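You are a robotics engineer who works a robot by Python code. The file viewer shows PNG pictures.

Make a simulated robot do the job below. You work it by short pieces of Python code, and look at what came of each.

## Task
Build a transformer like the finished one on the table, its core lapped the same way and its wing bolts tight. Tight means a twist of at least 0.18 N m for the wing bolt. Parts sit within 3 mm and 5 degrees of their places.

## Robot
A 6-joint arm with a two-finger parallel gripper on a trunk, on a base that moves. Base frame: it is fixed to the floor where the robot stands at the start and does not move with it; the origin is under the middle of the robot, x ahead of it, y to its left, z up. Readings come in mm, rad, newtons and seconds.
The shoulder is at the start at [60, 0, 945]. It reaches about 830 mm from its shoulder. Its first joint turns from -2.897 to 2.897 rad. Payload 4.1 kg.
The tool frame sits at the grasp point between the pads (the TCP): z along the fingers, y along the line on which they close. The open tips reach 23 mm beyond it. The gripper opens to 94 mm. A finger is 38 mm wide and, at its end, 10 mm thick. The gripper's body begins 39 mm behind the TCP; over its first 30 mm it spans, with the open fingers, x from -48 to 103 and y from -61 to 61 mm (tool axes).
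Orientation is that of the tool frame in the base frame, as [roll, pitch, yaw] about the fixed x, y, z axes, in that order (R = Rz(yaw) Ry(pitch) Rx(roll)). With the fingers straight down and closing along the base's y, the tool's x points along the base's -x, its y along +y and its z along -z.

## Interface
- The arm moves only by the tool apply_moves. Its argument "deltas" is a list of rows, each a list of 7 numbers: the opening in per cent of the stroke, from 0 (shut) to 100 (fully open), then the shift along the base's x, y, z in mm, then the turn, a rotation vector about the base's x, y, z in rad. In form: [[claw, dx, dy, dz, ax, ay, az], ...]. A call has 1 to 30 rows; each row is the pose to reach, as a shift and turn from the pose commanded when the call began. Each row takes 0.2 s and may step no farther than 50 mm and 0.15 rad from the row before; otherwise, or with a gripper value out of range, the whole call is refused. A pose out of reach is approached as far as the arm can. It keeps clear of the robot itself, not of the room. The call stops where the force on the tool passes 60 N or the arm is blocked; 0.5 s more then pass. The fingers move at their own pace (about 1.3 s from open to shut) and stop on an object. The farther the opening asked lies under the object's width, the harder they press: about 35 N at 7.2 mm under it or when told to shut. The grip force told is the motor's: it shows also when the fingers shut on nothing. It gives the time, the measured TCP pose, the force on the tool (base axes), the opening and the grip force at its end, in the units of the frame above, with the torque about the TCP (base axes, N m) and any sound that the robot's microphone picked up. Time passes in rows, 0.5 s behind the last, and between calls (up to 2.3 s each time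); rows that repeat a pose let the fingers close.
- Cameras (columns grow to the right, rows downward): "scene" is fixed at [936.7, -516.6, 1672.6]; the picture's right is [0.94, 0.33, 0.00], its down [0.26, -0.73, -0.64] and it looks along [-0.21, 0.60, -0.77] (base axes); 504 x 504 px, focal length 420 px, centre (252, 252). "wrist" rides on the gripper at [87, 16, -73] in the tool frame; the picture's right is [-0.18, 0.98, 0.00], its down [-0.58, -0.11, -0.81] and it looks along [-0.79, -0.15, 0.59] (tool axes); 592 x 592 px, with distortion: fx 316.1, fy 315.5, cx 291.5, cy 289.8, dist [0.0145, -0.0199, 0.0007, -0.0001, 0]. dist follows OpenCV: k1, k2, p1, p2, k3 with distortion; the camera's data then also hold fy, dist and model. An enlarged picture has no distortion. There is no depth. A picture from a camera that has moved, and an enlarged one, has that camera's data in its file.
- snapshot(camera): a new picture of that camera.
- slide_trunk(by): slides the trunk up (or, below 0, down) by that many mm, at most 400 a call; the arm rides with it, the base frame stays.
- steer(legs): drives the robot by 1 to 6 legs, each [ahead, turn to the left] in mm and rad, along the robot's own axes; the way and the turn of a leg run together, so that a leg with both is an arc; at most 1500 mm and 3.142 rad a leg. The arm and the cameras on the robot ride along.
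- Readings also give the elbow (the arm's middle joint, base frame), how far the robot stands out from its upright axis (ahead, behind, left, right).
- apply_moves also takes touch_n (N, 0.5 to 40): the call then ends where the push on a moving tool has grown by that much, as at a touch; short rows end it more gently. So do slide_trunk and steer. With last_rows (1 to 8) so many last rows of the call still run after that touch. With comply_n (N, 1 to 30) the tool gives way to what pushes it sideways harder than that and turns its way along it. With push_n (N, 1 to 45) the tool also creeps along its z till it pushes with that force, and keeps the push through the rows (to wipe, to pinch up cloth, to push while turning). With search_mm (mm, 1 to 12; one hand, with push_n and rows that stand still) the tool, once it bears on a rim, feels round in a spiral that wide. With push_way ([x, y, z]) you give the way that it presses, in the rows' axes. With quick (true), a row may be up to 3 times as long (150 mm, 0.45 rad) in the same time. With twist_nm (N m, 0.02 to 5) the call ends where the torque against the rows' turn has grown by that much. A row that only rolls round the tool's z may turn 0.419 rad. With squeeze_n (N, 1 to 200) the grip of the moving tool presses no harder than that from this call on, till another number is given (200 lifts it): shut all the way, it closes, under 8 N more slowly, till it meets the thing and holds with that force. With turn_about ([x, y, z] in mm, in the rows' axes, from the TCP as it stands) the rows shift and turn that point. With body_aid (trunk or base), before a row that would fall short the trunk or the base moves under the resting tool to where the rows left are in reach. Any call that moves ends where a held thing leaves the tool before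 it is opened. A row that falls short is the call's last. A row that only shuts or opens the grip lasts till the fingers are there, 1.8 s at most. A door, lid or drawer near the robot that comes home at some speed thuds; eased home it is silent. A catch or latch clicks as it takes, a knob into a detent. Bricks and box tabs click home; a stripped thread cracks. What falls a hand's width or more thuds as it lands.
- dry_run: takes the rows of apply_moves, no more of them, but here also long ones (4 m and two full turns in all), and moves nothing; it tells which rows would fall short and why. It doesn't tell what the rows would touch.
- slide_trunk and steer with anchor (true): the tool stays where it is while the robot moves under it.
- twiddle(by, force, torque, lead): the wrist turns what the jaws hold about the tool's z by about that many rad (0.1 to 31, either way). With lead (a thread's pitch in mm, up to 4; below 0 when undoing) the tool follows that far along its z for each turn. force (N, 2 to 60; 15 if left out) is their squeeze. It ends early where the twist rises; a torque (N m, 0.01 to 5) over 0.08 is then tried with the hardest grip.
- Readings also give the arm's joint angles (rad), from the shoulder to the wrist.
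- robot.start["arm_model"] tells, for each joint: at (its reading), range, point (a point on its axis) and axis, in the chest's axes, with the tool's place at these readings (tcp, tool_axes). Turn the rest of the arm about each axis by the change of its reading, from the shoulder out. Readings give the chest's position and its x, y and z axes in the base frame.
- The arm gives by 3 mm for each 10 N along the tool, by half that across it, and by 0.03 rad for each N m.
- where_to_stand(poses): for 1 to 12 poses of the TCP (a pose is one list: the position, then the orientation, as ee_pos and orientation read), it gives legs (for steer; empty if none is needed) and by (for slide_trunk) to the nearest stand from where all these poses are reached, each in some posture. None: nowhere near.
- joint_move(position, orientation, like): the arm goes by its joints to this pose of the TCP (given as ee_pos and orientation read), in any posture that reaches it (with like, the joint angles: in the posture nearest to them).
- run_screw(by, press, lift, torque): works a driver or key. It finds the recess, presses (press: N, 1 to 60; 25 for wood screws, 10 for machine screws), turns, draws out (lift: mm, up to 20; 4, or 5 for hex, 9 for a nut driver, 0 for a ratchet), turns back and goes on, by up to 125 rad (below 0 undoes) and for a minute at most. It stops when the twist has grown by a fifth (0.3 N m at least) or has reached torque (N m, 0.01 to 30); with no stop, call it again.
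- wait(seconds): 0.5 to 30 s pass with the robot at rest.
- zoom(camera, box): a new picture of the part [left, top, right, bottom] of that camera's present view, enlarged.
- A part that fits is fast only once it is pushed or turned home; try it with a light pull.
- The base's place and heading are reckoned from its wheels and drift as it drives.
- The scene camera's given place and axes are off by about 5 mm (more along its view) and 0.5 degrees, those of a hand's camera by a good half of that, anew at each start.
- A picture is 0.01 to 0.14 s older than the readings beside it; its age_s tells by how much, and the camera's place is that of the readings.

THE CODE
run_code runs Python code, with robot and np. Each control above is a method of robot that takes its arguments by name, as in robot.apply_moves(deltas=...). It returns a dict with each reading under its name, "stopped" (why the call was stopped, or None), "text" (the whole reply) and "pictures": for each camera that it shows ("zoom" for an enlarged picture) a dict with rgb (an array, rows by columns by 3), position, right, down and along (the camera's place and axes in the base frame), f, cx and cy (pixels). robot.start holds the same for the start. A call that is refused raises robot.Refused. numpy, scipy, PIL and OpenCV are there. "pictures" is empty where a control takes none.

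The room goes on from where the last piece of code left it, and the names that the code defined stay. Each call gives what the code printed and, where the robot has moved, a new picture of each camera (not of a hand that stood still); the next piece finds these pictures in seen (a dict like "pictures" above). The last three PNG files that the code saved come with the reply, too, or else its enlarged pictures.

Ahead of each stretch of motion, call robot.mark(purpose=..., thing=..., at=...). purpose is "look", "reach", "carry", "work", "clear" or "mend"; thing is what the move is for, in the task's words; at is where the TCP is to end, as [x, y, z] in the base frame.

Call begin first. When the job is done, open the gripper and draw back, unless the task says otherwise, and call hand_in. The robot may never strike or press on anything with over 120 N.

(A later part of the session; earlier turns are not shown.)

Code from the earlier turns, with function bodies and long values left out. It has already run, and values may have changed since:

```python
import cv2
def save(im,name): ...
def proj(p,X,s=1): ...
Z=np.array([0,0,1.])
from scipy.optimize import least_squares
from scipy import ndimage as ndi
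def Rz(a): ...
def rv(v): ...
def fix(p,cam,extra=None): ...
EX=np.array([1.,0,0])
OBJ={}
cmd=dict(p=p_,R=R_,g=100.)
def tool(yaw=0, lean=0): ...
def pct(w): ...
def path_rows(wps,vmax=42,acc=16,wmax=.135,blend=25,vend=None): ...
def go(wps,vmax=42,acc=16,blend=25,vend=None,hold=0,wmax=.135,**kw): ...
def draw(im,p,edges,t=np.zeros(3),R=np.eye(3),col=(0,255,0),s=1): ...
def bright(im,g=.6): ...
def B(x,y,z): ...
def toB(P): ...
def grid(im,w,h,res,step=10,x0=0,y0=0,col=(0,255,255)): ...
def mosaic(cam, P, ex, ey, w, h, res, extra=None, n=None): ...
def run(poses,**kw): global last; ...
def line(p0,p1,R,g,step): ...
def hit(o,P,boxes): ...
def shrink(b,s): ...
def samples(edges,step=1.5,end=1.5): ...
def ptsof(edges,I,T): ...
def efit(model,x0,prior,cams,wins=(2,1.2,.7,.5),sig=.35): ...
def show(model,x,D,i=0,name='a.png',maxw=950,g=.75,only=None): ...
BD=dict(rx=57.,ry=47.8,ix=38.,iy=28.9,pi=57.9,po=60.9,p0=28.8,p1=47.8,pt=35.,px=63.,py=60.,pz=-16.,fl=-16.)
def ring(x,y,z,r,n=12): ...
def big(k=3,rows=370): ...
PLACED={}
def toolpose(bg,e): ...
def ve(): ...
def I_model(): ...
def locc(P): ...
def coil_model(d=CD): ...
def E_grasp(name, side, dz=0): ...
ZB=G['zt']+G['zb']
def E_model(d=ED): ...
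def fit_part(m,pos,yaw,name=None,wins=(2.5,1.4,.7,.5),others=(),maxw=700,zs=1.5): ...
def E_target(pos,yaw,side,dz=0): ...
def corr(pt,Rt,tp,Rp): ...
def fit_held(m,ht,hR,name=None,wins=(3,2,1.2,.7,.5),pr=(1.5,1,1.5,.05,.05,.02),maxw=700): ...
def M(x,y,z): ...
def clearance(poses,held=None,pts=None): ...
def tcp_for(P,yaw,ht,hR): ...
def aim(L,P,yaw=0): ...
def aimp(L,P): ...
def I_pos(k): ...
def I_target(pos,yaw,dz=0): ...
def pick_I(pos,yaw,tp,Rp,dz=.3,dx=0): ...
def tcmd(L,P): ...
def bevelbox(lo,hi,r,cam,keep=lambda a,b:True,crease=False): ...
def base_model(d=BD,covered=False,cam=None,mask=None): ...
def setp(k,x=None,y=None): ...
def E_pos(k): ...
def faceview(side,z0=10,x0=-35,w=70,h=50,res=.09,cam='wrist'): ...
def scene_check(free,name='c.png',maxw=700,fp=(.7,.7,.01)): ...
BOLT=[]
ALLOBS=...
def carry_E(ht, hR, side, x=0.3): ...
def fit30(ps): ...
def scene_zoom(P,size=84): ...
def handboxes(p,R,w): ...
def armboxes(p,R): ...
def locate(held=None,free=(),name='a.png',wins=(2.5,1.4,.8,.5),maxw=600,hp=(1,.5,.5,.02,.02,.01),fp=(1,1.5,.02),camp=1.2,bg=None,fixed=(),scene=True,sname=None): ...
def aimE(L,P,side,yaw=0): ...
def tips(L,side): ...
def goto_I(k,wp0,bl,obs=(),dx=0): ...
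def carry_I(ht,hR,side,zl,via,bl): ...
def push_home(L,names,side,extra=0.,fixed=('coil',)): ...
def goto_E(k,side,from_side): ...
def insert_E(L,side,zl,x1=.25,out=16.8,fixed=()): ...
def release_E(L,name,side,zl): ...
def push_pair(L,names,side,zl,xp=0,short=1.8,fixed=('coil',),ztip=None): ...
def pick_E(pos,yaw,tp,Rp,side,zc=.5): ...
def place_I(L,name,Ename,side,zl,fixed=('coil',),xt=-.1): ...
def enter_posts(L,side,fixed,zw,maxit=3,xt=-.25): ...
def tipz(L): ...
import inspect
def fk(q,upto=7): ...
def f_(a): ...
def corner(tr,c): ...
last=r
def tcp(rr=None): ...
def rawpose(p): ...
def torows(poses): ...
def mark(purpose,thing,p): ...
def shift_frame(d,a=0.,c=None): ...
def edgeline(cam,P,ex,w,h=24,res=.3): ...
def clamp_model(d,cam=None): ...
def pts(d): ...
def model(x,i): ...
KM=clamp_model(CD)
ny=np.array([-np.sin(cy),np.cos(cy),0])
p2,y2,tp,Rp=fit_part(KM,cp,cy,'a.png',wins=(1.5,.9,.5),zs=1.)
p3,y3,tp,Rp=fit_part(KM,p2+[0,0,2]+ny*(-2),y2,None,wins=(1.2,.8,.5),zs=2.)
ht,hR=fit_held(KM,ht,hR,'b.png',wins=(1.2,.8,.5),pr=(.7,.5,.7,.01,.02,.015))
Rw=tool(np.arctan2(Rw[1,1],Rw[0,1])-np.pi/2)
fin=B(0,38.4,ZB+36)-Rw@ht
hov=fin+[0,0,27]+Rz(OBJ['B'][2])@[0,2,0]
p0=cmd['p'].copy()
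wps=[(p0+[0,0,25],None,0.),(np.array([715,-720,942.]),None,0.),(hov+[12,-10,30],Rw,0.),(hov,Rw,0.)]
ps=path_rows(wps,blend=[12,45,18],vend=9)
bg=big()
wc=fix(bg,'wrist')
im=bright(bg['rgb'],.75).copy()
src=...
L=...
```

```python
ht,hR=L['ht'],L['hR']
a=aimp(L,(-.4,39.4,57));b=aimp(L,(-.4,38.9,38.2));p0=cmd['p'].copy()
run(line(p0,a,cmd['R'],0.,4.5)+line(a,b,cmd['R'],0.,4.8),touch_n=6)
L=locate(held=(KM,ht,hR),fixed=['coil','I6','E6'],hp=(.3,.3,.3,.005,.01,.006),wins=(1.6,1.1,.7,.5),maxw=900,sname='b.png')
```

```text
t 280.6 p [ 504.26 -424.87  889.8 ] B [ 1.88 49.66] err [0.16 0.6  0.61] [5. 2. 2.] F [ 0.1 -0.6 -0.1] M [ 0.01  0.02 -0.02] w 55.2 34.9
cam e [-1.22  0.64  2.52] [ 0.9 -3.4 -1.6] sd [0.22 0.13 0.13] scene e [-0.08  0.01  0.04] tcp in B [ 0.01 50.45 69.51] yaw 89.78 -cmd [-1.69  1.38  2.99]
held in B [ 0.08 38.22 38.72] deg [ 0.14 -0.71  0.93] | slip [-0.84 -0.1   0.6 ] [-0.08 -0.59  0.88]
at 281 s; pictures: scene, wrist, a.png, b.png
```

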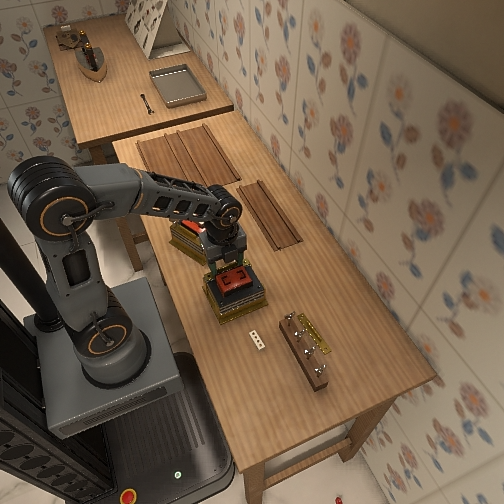

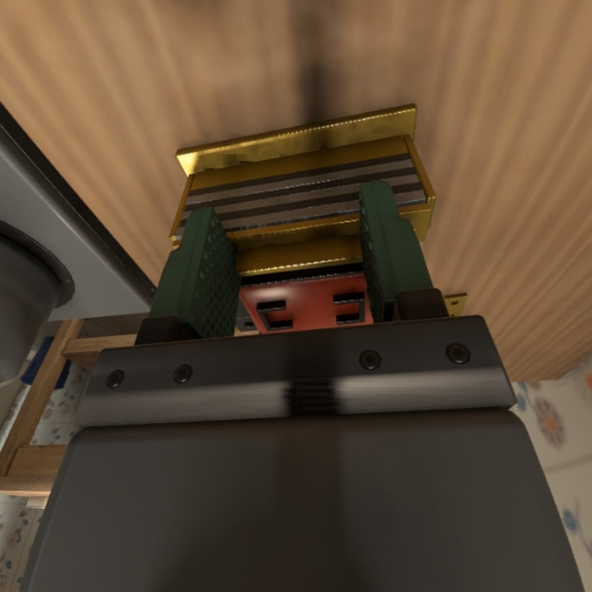

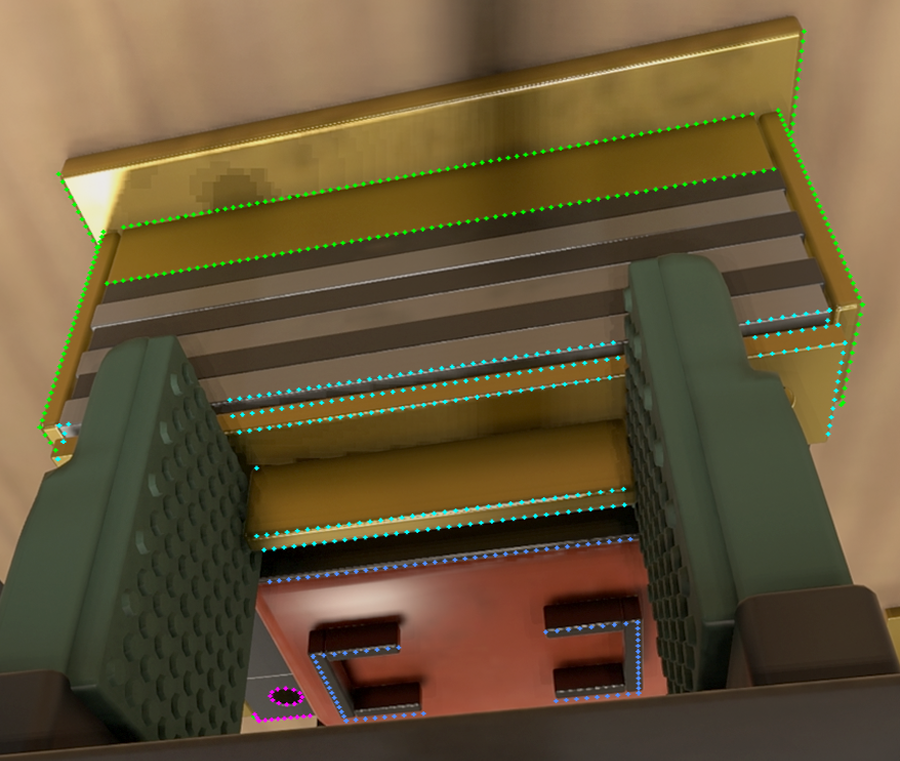

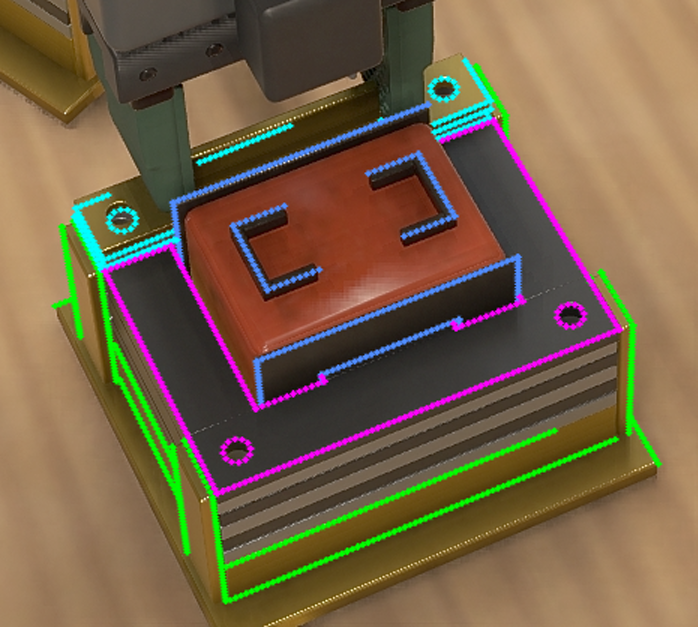

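```python
L=locate(held=(KM,ht,hR),fixed=['coil','E6'],hp=(.05,.05,.05,.001,.001,.001),wins=(1.4,.9,.6,.45),maxw=900,sname='b.png',bg=L['bg'])
```

```text
cam e [-0.86 -0.07  0.45] [-2.  -4.3 -2. ] sd [0.16 0.14 0.15] scene e [-0.09  0.01  0.08] tcp in B [ 0.36 49.51 67.67] yaw 89.76 -cmd [-1.34  0.44  1.16]
held in B [ 0.52 37.97 37.48] deg [ 0.07 -0.15  0.05] | slip [-0.06 -0.04  0.04] [0.01 0.01 0.03]
at 281 s; pictures: a.png, b.png
```

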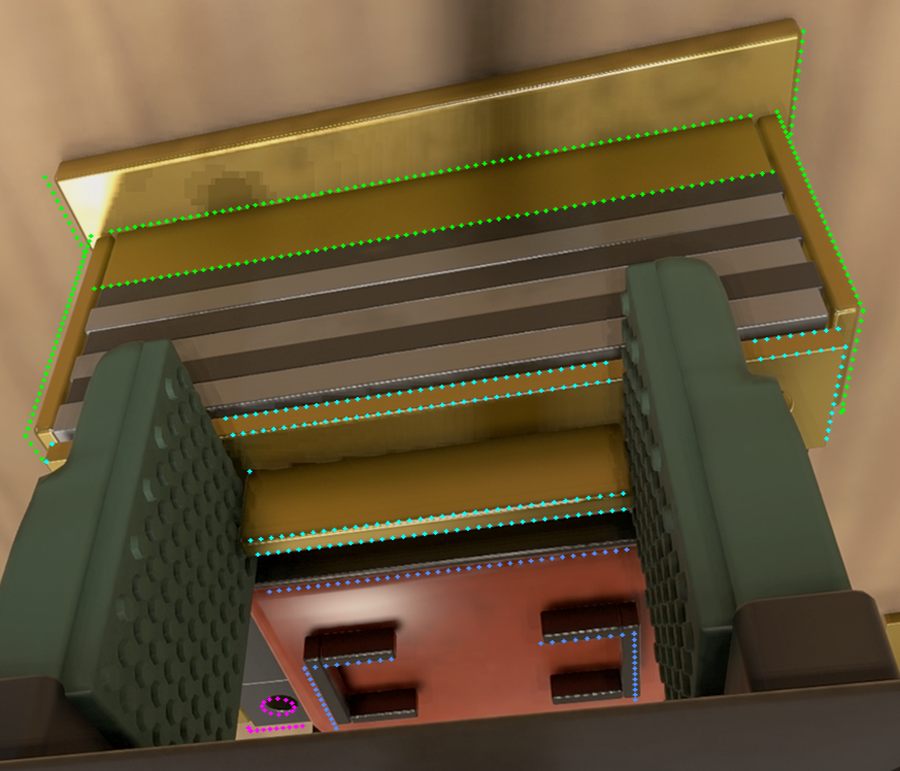

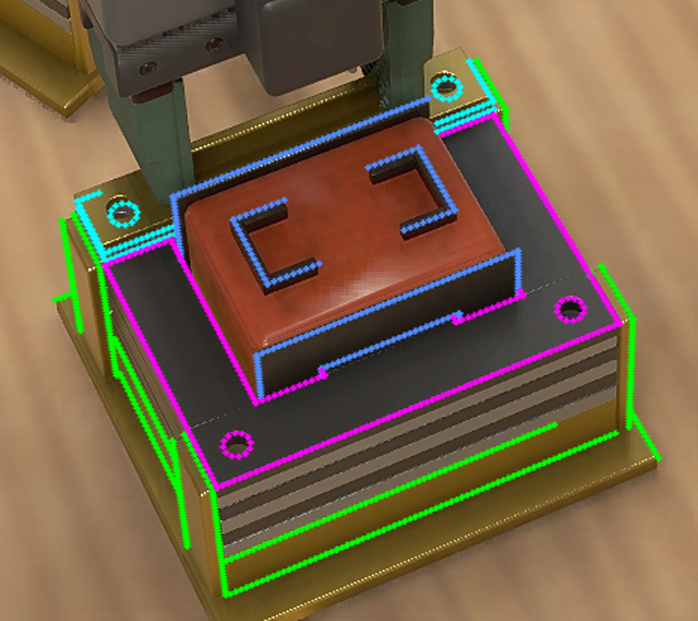

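```python
import linecache
def defsrc(src,name):
    fn='<%s>'%name;linecache.cache[fn]=(len(src),None,src.splitlines(True),fn);exec(compile(src,fn,'exec'),globals())
src=src.replace("camp=1.2,","camp=1.2,e0=None,").replace("x,sd,D=efit(model,np.zeros(len(pr)),pr","x0=np.zeros(len(pr))\n    if e0 is not None: x0[:len(e0)]=e0\n    x,sd,D=efit(model,x0,pr")
defsrc(src,'locate')
L=locate(held=(KM,ht,hR),fixed=['coil','E6'],hp=(.15,.1,.15,.002,.002,.002),wins=(.9,.6,.45),maxw=900,sname='b.png',bg=L['bg'],e0=[-1.22,.64,2.52,.0009,-.0034,-.0016])
```

```text
cam e [-1.45 -0.13  3.63] [ 6.6 -4.5 -2. ] sd [0.19 0.14 0.14] scene e [-0.09 -0.02  0.07] tcp in B [-0.2  50.12 70.11] yaw 89.76 -cmd [-1.89  1.05  3.59]
held in B [-0.08 38.75 39.71] deg [ 0.56 -0.1  -0.02] | slip [-0.15 -0.1   0.15] [ 0.01  0.1  -0.04]
at 281 s; pictures: a.png, b.png
```

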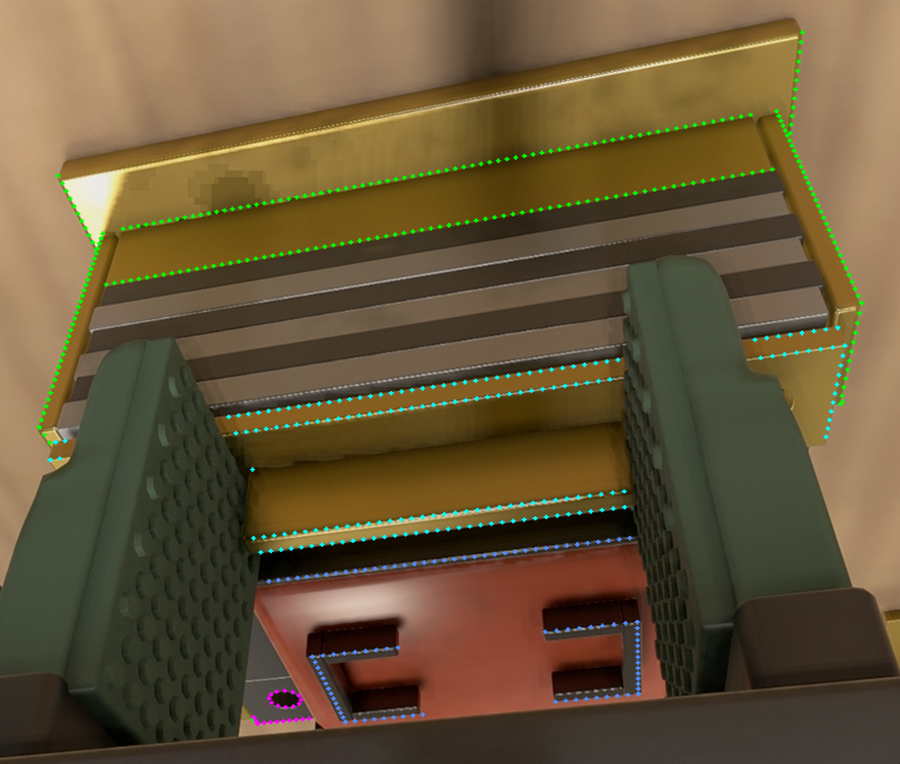

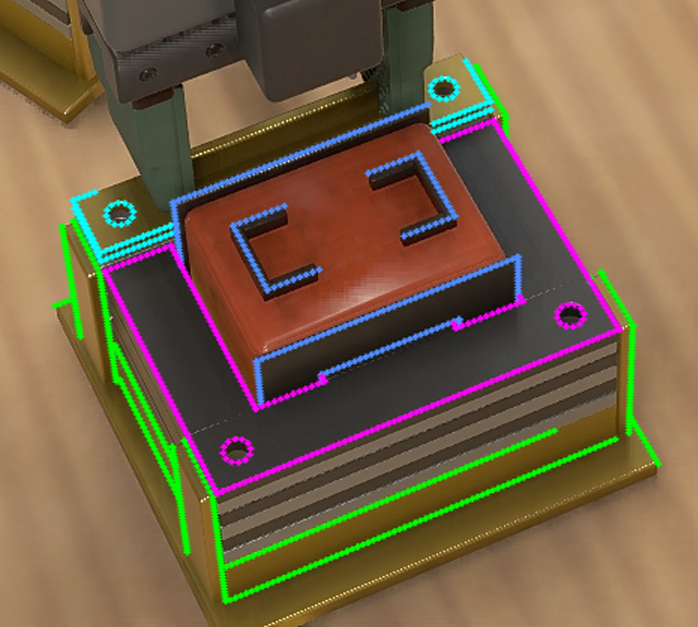

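```python
shift_frame([-1.3,.3,0]);L['c0']=cmd['p'].copy()
ht,hR=L['ht'],L['hR']
b=aimp(L,(-.08,38.6,35.2));p0=cmd['p'].copy()
run(line(p0,b,cmd['R'],0.,1.2),touch_n=3)
L=locate(held=(KM,ht,hR),fixed=['coil','E6'],hp=(.15,.1,.15,.002,.002,.002),wins=(1.3,.9,.6,.45),maxw=900,sname='b.png',e0=[0,0,2.,.003,-.0034,-.0016])
```

```text
t 281.8 p [ 502.33 -424.8   888.7 ] B [-0.04 49.83] err [-0.47  0.38 -0.01] [5. 2. 2.] F [0.8 0.1 0.2] M [ 0.01  0.01 -0.01] w 55.2 34.8
    ['stopped in row 3: the force on the tool changed by as much as was asked; the commanded pose now lies on the ro']
cam e [-0.13 -0.92  2.04] [ 2.5 -3.7 -2.6] sd [0.19 0.15 0.14] scene e [-0.1  -0.01  0.07] tcp in B [-1.09 48.95 69.24] yaw 89.76 -cmd [-1.5  -0.47  3.2 ]
held in B [-0.98 37.26 38.86] deg [0.3  0.03 0.01] | slip [-0.17  0.04  0.04] [0.01 0.05 0.03]
at 282 s; pictures: scene, wrist, a.png, b.png
```

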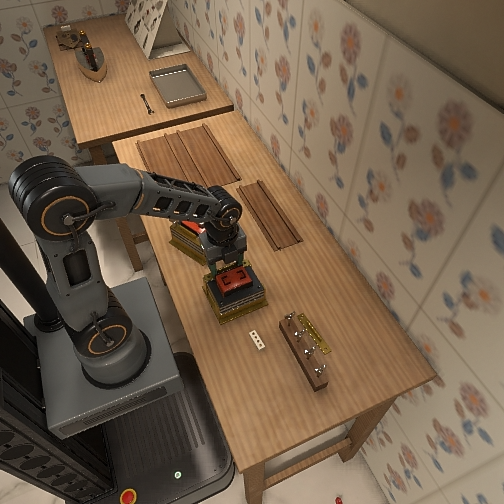

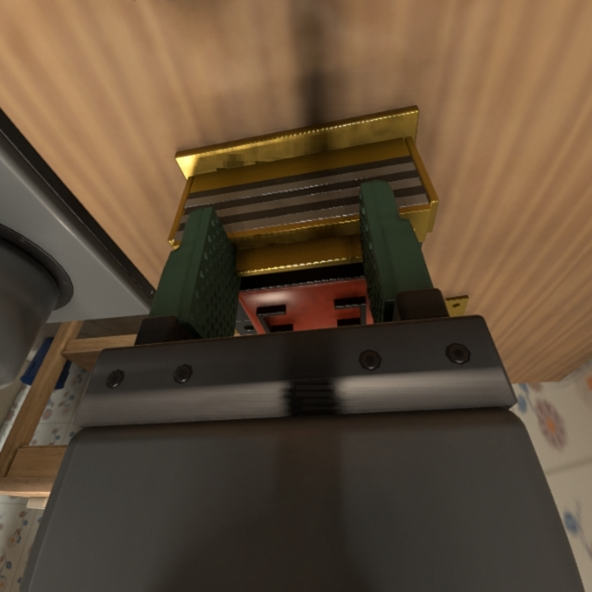

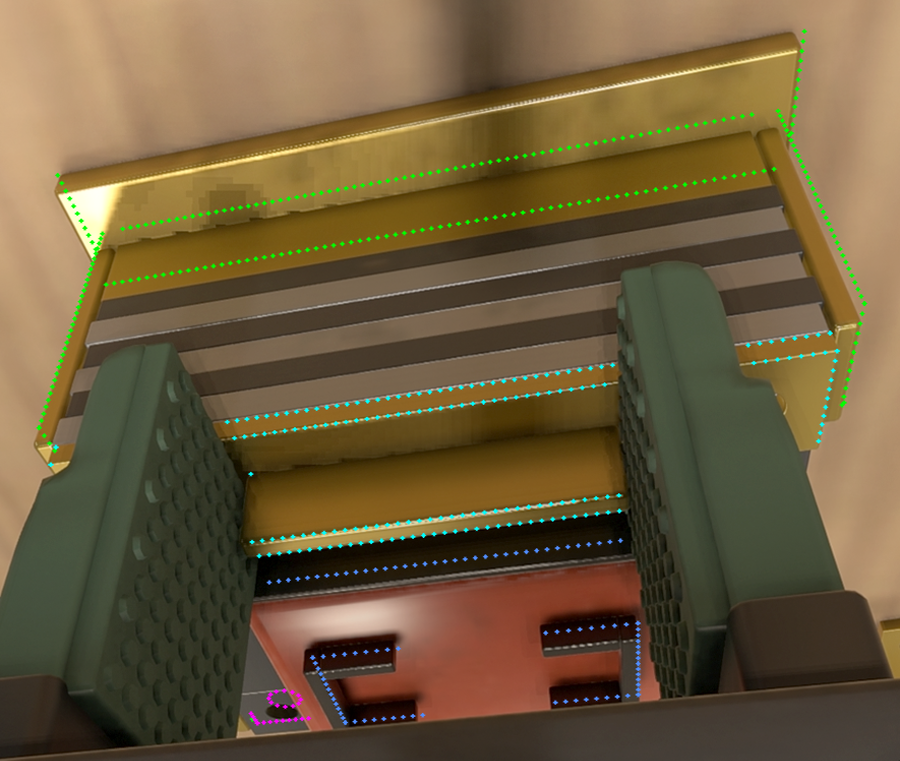

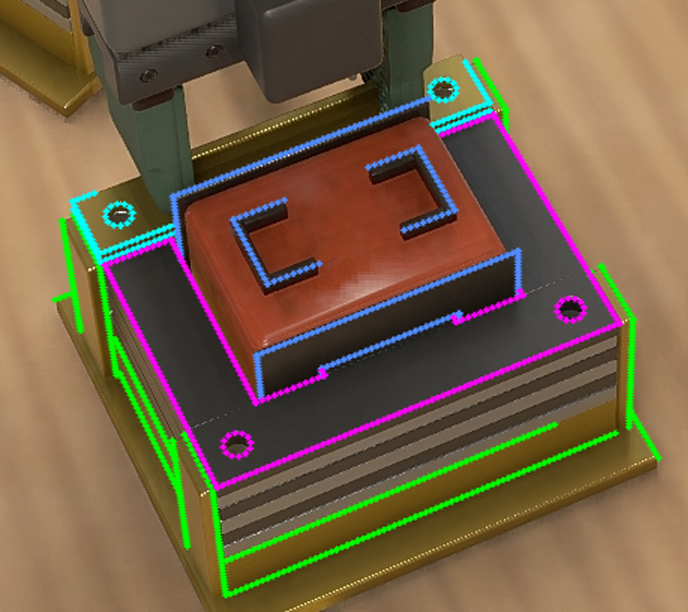

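```python
def gradimg(p,sig=1.6):
    k='gr%g'%sig
    if k not in p['raw']:
        g=ndi.gaussian_filter(np.log(p['rgb'].astype(np.float32)+14),(sig,sig,0));gy,gx=np.gradient(g,axis=(0,1))
        p['raw'][k]=np.dstack([(gx*gx).sum(2),(gx*gy).sum(2),(gy*gy).sum(2)])
    return p['raw'][k]
def coarse(p,objs,occ,rng=(3,3,4),step=.6,move=None,sign=-1):
    """shift (of the camera if sign=-1, of the things if +1) that lays the model edges on the picture's edges"""
    bx=list(occ)+[shrink(b,.12)+(t,R) for _,bs,t,R in objs for b in bs];PP=[];DD=[];WW=[]
    for k,(ed,_,t,R) in enumerate(objs):
        if not len(ed) or (move is not None and k not in move): continue
        I,T=samples(ed,2.5);P,D=ptsof(ed,I,T);P=P@R.T+t;D=D@R.T;v=~hit(p['position'],P,bx);PP.append(P[v]);DD.append(D[v]);WW.append(1/np.sqrt(np.bincount(I)[I][v]))
    P=np.vstack(PP);D=np.vstack(DD);Wt=np.concatenate(WW);q=proj(p,P);tg=proj(p,P+D*.1)-q;tg/=np.linalg.norm(tg,axis=1)[:,None]+1e-9;n=np.c_[-tg[:,1],tg[:,0]]
    T=gradimg(p);H,W=T.shape[:2];m=(q[:,0]>30)&(q[:,0]<W-30)&(q[:,1]>30)&(q[:,1]<H-30)&((P-p['position'])@p['along']>10);P=P[m];n=n[m];Wt=Wt[m];N=np.c_[n[:,0]**2,2*n[:,0]*n[:,1],n[:,1]**2]
    def score(S):
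        out=[]
        for i in range(0,len(S),300):
            s=S[i:i+300];q=proj(p,(P[None]+sign*s[:,None]).reshape(-1,3)).reshape(len(s),-1,2);t=T[np.clip(q[...,1].astype(int),0,H-1),np.clip(q[...,0].astype(int),0,W-1)]
            g=np.sqrt(np.maximum((t*N).sum(2),0));out.append((g/(g+.06))@Wt/Wt.sum())
        return np.concatenate(out)
    S=np.stack(np.meshgrid(*[np.arange(-int(r/step),int(r/step)+1)*step for r in rng]),-1).reshape(-1,3);sc_=score(S);best=None
    for s0 in S[np.argsort(-sc_)[:6]]:
        S2=s0+np.stack(np.meshgrid(*[np.arange(-2,3)*step/3*(r>0) for r in rng]),-1).reshape(-1,3);s2=score(S2)
        if best is None or s2.max()>best[0]: best=(s2.max(),S2[s2.argmax()])
    return best[1],best[0]
src=src.replace("    if e0 is not None: x0[:len(e0)]=e0\n","""    if e0 is None:
        o_,c_,p_=model(x0,0);x0[:3],s_=coarse(p_,o_,c_,move=[k for k in range(len(o_)) if not(held and k==1)]);print('coarse',x0[:3],round(s_,2))
    else: x0[:len(e0)]=e0
""").replace("wins=(2.5,1.4,.8,.5)","wins=(1.,.7,.45)")
defsrc(src,'locate')
L=locate(held=(KM,ht,hR),fixed=['coil','E6'],hp=(.15,.1,.15,.002,.002,.002),maxw=900,sname='b.png',bg=L['bg'])
```

```text
coarse [ 0.8  0.8 -0.8] 0.69
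cam e [0.46 0.04 0.2 ] [ 5.8 -3.8 -1.8] sd [0.19 0.14 0.14] scene e [-0.09 -0.02  0.06] tcp in B [-0.37 50.1  67.11] yaw 89.8 -cmd [-0.78  0.68  1.08]
held in B [-0.27 38.68 36.82] deg [0.48 0.06 0.02] | slip [-0.01  0.01 -0.09] [-0.    0.09 -0.01]
at 282 s; pictures: a.png, b.png
```

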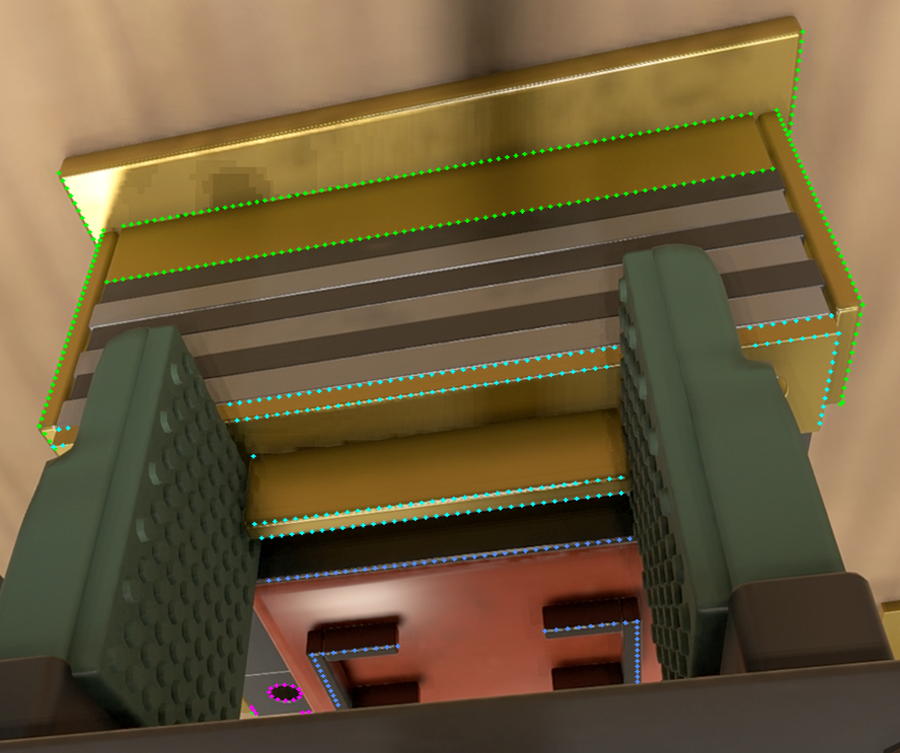

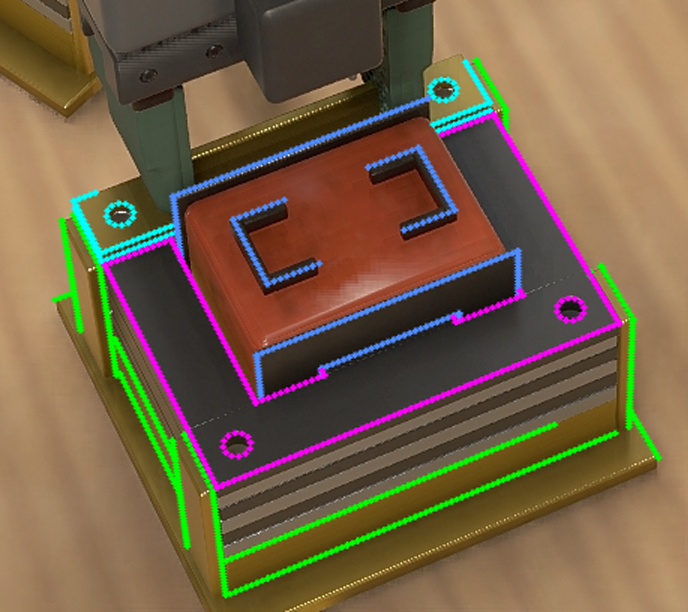

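```python
print(BOLT)
ims=[]
for k in(0,1,2,3):
    b=BOLT[k]
    im=bright(mosaic('scene',np.array([b[0],b[1],855.]),EX,Z,50,70,.15),.8);ims.append(grid(im,50,70,.15,10,0,855))
save(np.hstack(ims),'a.png')
z=scene_zoom(B(-10,204,ZB+50));save(cv2.resize(bright(z['rgb'],.8),None,fx=1.6,fy=1.6,interpolation=cv2.INTER_CUBIC),'b.png')
```

```text
[array([ 584.69, -614.62,  828.1 ]), array([ 585.73, -658.58,  828.1 ]), array([ 586.63, -702.65,  828.1 ]), array([ 587.54, -746.72,  828.1 ])]
at 282 s; pictures: a.png, b.png
```

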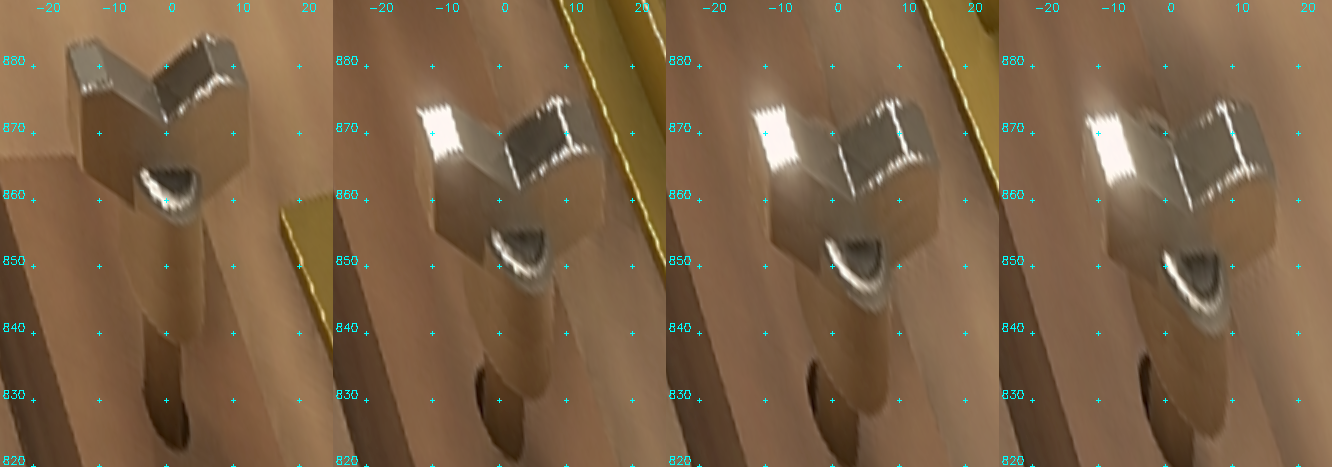

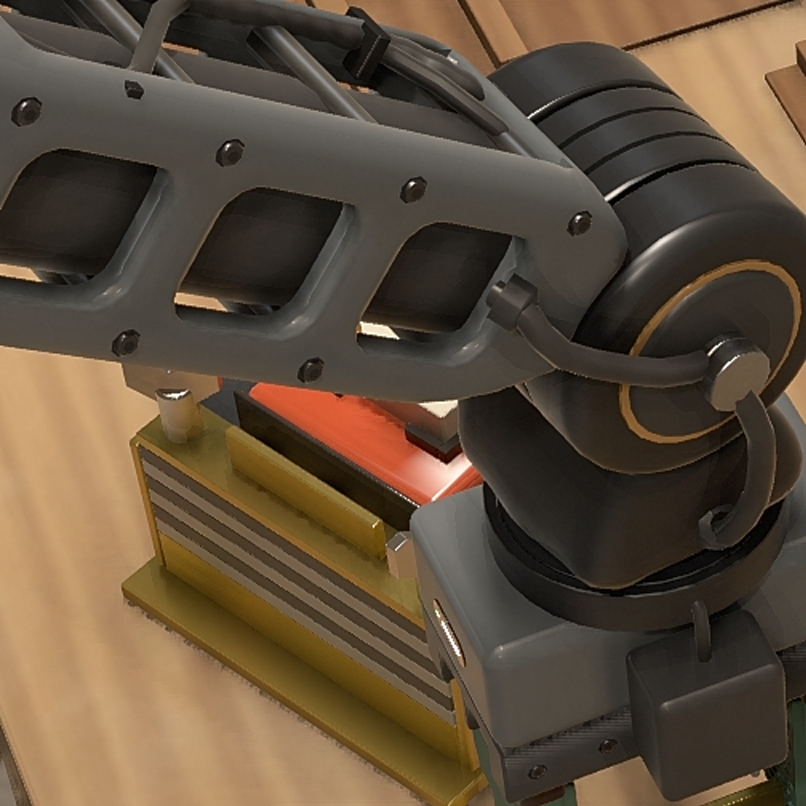

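```python
PLACED['C1']=(KM,float(L['P'][0]),float(L['P'][1]),36,0.)
p0=cmd['p'].copy();R0=cmd['R']
mark('clear','clamp bar',p0+[0,0,35])
run([(p0,R0,pct(63))])
Rb_=tool(np.radians(1.3));hov=np.array([BOLT[0][0]-1,BOLT[0][1]+2,918.])
mark('reach','wing bolt',hov-[0,0,30])
wps=[(p0+[0,1,14],R0,pct(63)),(p0+[0,0,42],R0,pct(63)),(hov+[-25,45,16],tool(-.25),pct(24)),(hov,Rb_,pct(24))]
ps=path_rows(wps,blend=[4,18,30],vend=9);print(clearance(ps[3:],pts=ALLOBS),len(ps))
go(wps,blend=[4,18,30],vend=9)
bg=big();save(cv2.resize(bright(bg['rgb'][200:900,550:1250],.75),None,fx=1.3,fy=1.3,interpolation=cv2.INTER_CUBIC),'a.png')
```

```text
t 282.5 p [ 501.96 -424.31  888.9 ] B [-0.39 50.33] err [-0.84  0.87  0.19] [5. 2. 2.] F [0.5 0.4 0.1] M [0.01 0.01 0.01] w 63.5 0.0
    ['mean force: [-0.13, -0.16, 0.12]']
(np.float64(23.9), 'f-', 12) 16
t 286.2 p [ 583.37 -612.51  917.6 ] B [  71.42 -141.73] err [-0.32  0.11 -0.4 ] [-6. -0.  1.] F [ 0.7  0.9 -0.1] M [-0.01  0.01  0.03] w 24.1 0.0
at 286 s; pictures: scene, wrist, a.png
```

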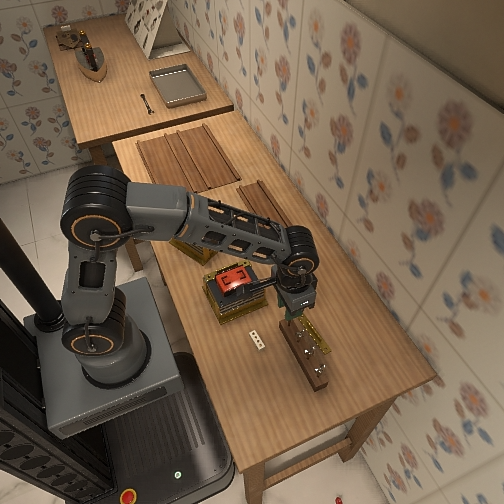

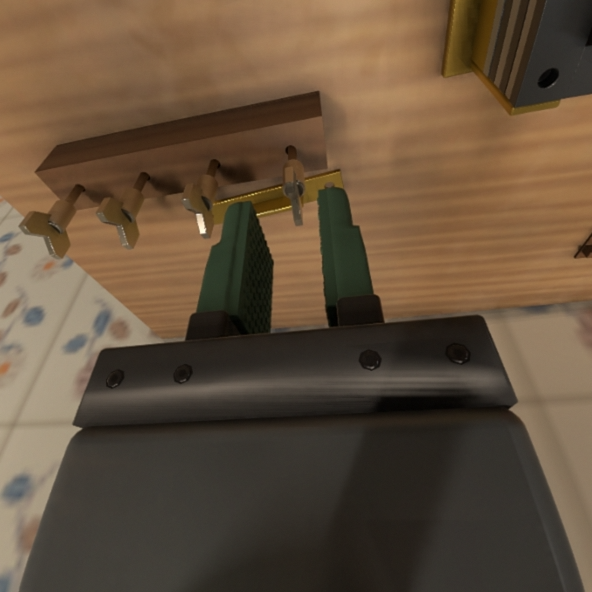

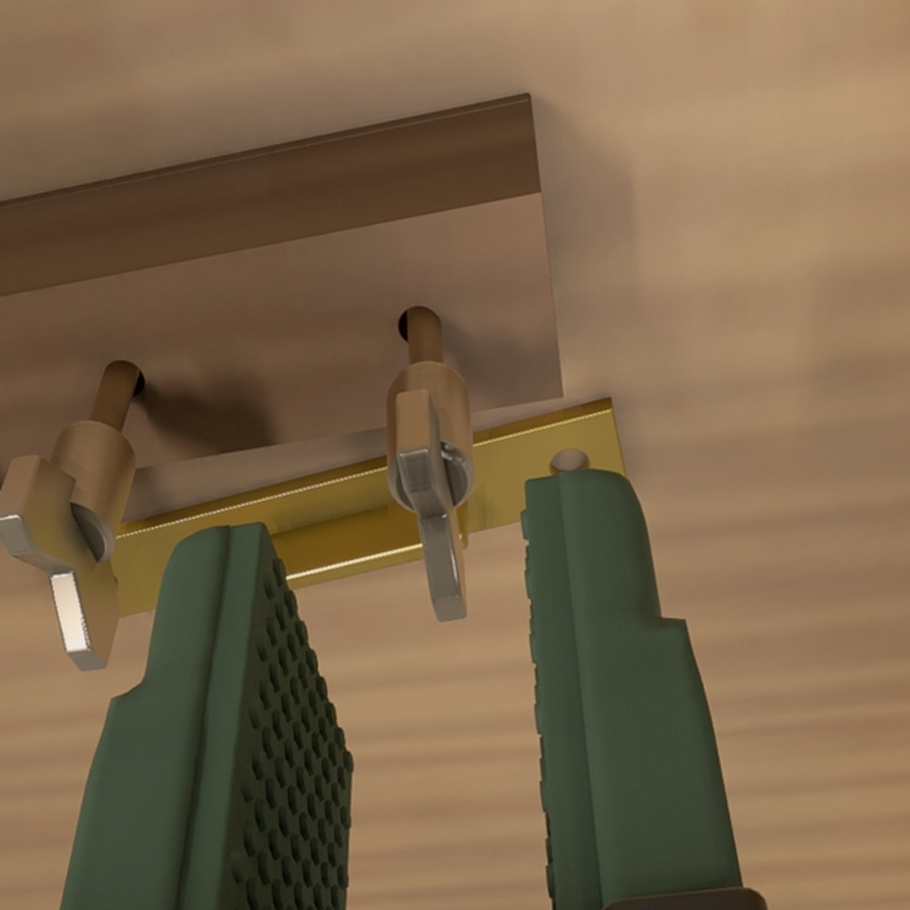

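```python
zw=fix(robot.zoom(camera='wrist',box=[10,130,150,270])['pictures']['zoom'],'wrist')
zw2=fix(robot.zoom(camera='wrist',box=[170,120,320,270])['pictures']['zoom'],'wrist')
zs2=scene_zoom(np.array([587,-705,855.]))
save(cv2.resize(bright(zw['rgb'],.7),None,fx=1.6,fy=1.6,interpolation=cv2.INTER_CUBIC),'a.png')
save(cv2.resize(bright(zw2['rgb'],.7),None,fx=1.6,fy=1.6,interpolation=cv2.INTER_CUBIC),'b.png')
save(cv2.resize(bright(zs2['rgb'],.8),None,fx=2,fy=2,interpolation=cv2.INTER_CUBIC),'c.png')
```

```text
at 286 s; pictures: a.png, b.png, c.png
```

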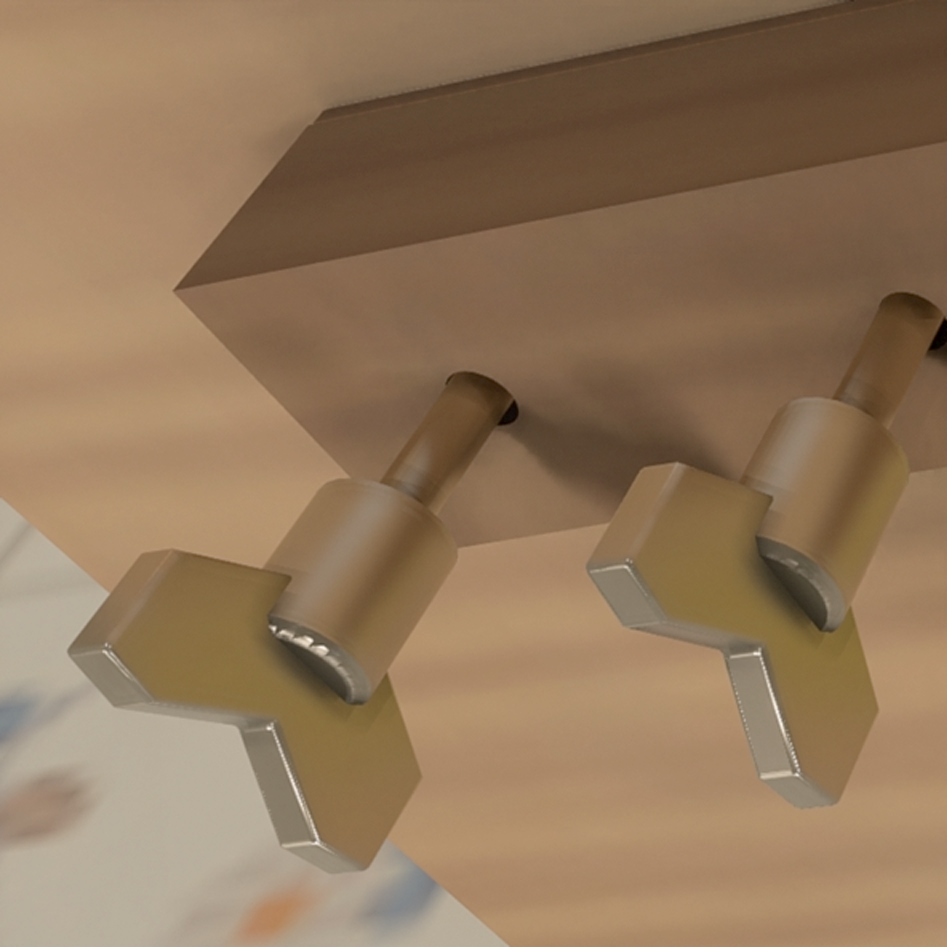

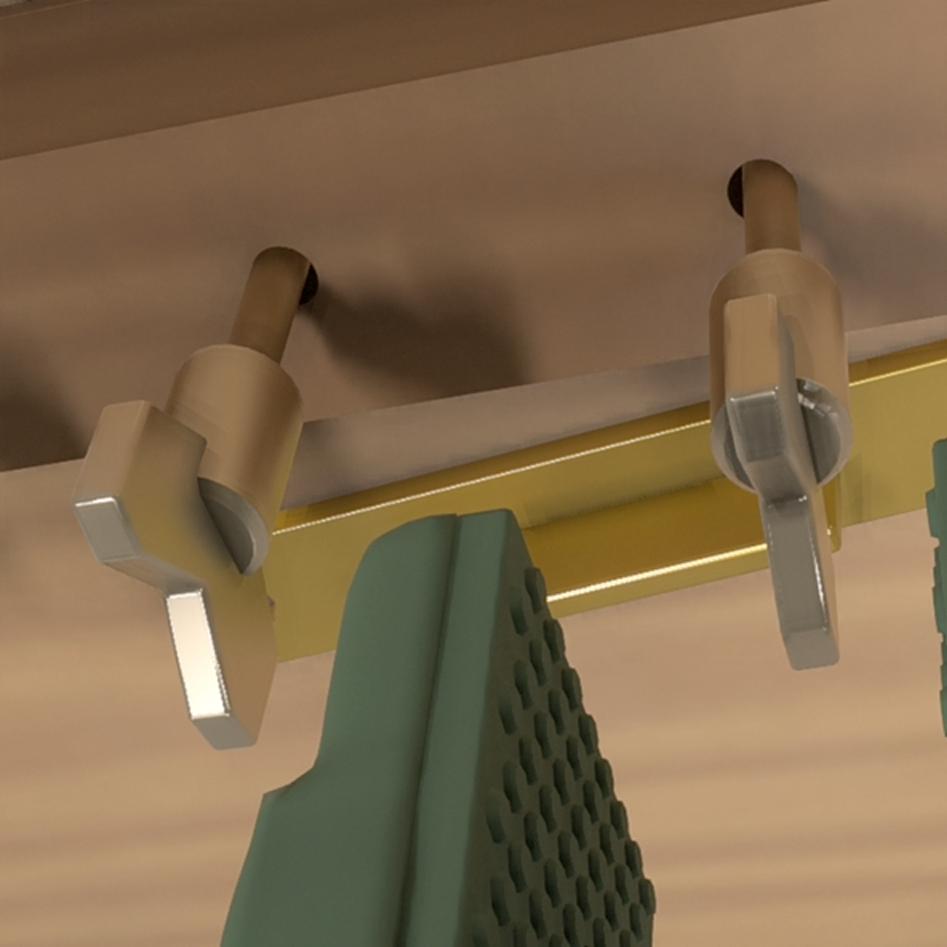

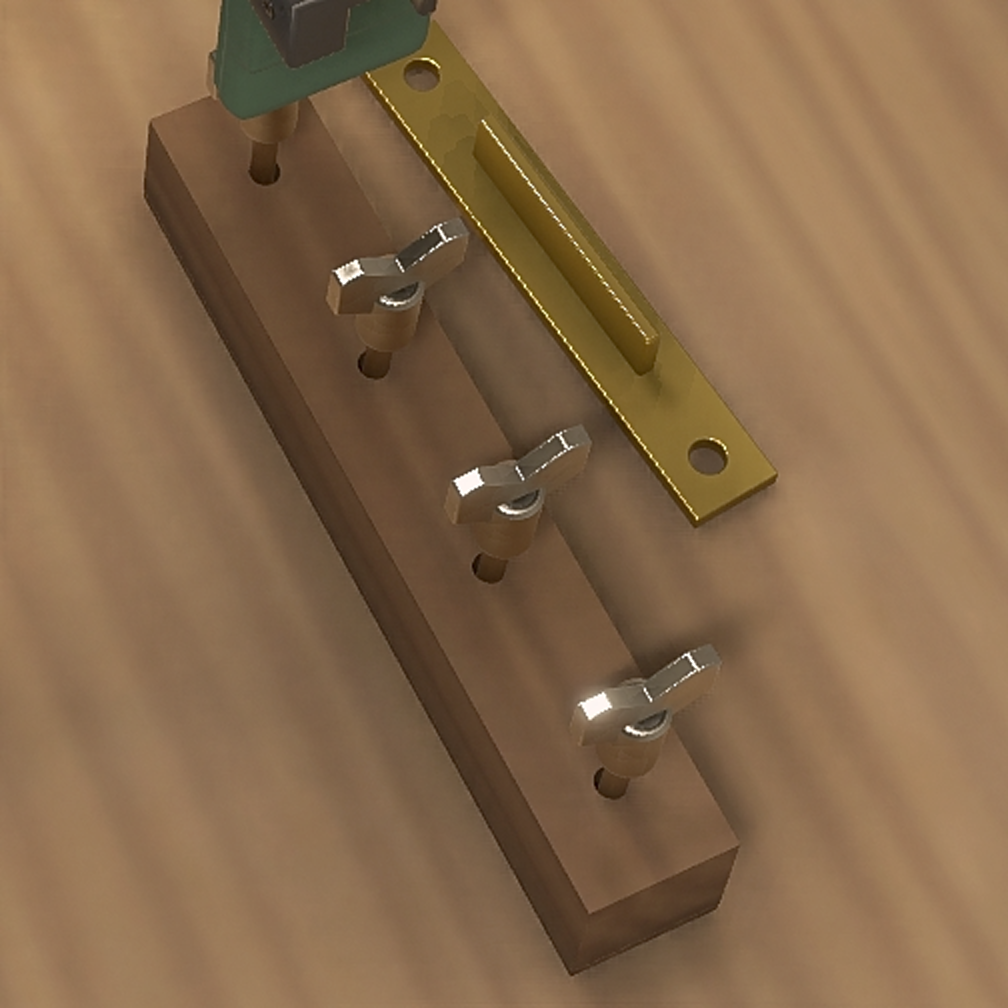

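```python
# rs rh hh | x2 z1 z2 z3 x4 z4 z5 t
W0=np.array([2.4,5.2,14,12.5,11,18,28,8,29.5,22,1.9])
def wingpts(d,s):
    rs,rh,hh,x2,z1,z2,z3,x4,z4,z5,t=d;xr=np.sqrt(rh**2-t**2)
    return np.array([(x,s*t,z) for x,z in[(-xr,z1),(-x2,z2),(-x2,z3),(-x4,z4),(0,z5),(x4,z4),(x2,z3),(x2,z2),(xr,z1)]])
def cyl_edges(r,z0,z1,cam):
    a=np.arctan2(cam[1],cam[0]);b=np.arccos(r/np.hypot(cam[0],cam[1]))
    return [(np.array([r*np.cos(a+s*b),r*np.sin(a+s*b),z0]),np.array([r*np.cos(a+s*b),r*np.sin(a+s*b),z1])) for s in(-1,1)]
def arc(r,z,a0,a1,n):
    th=np.linspace(a0,a1,n+1);r=r/np.cos((a1-a0)/n/2);P=np.c_[r*np.cos(th),r*np.sin(th),z+0*th];return list(zip(P[:-1],P[1:]))
def bolt_model(d,cam,zlow=-14,side=None,tip=False):
    """cam: camera in the bolt's frame; side fixes which faces count as seen"""
    rs,rh,hh,x2,z1,z2,z3,x4,z4,z5,t=d;a=np.arctan2(cam[1],cam[0]);sy,sx=side or(np.sign(cam[1]),np.sign(cam[0]))
    F=wingpts(d,sy);Bk=wingpts(d,-sy)
    ed=cyl_edges(rs,zlow+(1.5 if tip else 0),-8,cam)+cyl_edges(rh,0.5,z1,cam)+arc(rh-.25,.1,a-1.3,a+1.3,8)
    if tip: ed+=arc(rs-.2,zlow+.1,a-1.1,a+1.1,4)
    ed+=list(zip(F[1:-2],F[2:-1]))+list(zip(Bk[2:-3],Bk[3:-2]))
    k=(1,2) if sx<0 else (7,6);ed+=[(Bk[k[0]],Bk[k[1]]),(F[k[0]],Bk[k[0]])]+[(F[i],Bk[i]) for i in(2,6)]
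    bx=[([-3.6,-3.6,0.5],[3.6,3.6,hh]),([-x2+.5,-t+.3,z2],[x2-.5,t-.3,z5])]
    return ed,bx
def bpose(x): return x[:3],rv([x[3],x[4],0])@Rz(x[5])
pb={3:np.array([(291,575),(172,550),(106,645),(152,701),(273,724),(316,843),(368,868),(422,775),(140,556),(68,654),(115,708),(243,730),(281,847),(330,873)])/1.6,
    2:np.array([(773,497),(680,462),(631,559),(667,622),(763,649),(799,772),(836,803),(878,711),(640,469),(587,569),(624,627),(727,655),(761,777),(799,809)])/1.6}
X0={k:np.r_[BOLT[k][:2],846,0,0,.023] for k in range(4)}
def res(x):
    d=W0+x[:11];r=[x[:11]/np.array([.1,.1,1,.15,2,2,2,1,.1,2,.3])]
    for j,k in enumerate((3,2)):
        t,R=bpose(X0[k]+x[11+6*j:17+6*j]);P=np.vstack([wingpts(d,1)[:8],wingpts(d,-1)[1:7]])@R.T+t
        r+=[(proj(zw,P)-pb[k]).ravel()/1.5,x[11+6*j:17+6*j]/[2,2,3,.04,.04,.05],(t-R[:,2]*(t[2]-828)/R[2,2]-BOLT[k])[:2]/.8]
    return np.concatenate(r)
f=least_squares(res,np.zeros(23));W1=W0+f.x[:11];print(W1,f.x[11:].reshape(2,6),np.abs(f.fun).max())
im=bright(zw['rgb'],.7).copy();im2=bright(zs2['rgb'],.8).copy()
for j,k in enumerate((3,2)):
    X0[k]=X0[k]+f.x[11+6*j:17+6*j];t,R=bpose(X0[k])
    draw(im,zw,bolt_model(W1,R.T@(zw['position']-t))[0],t,R);draw(im2,zs2,bolt_model(W1,R.T@(zs2['position']-t))[0],t,R)
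save(cv2.resize(im,None,fx=1.5,fy=1.5),'a.png');save(cv2.resize(im2[150:430,180:400],None,fx=3,fy=3),'b.png')
```

```text
[ 2.4   5.18 14.   12.59 11.81 17.7  28.39  7.89 29.5  23.69  1.67] [[-0.14 -0.27  1.73  0.01 -0.    0.01]
 [-0.47 -0.53  2.07  0.01 -0.01  0.01]] 2.6398929502838655
at 286 s; pictures: a.png, b.png
```

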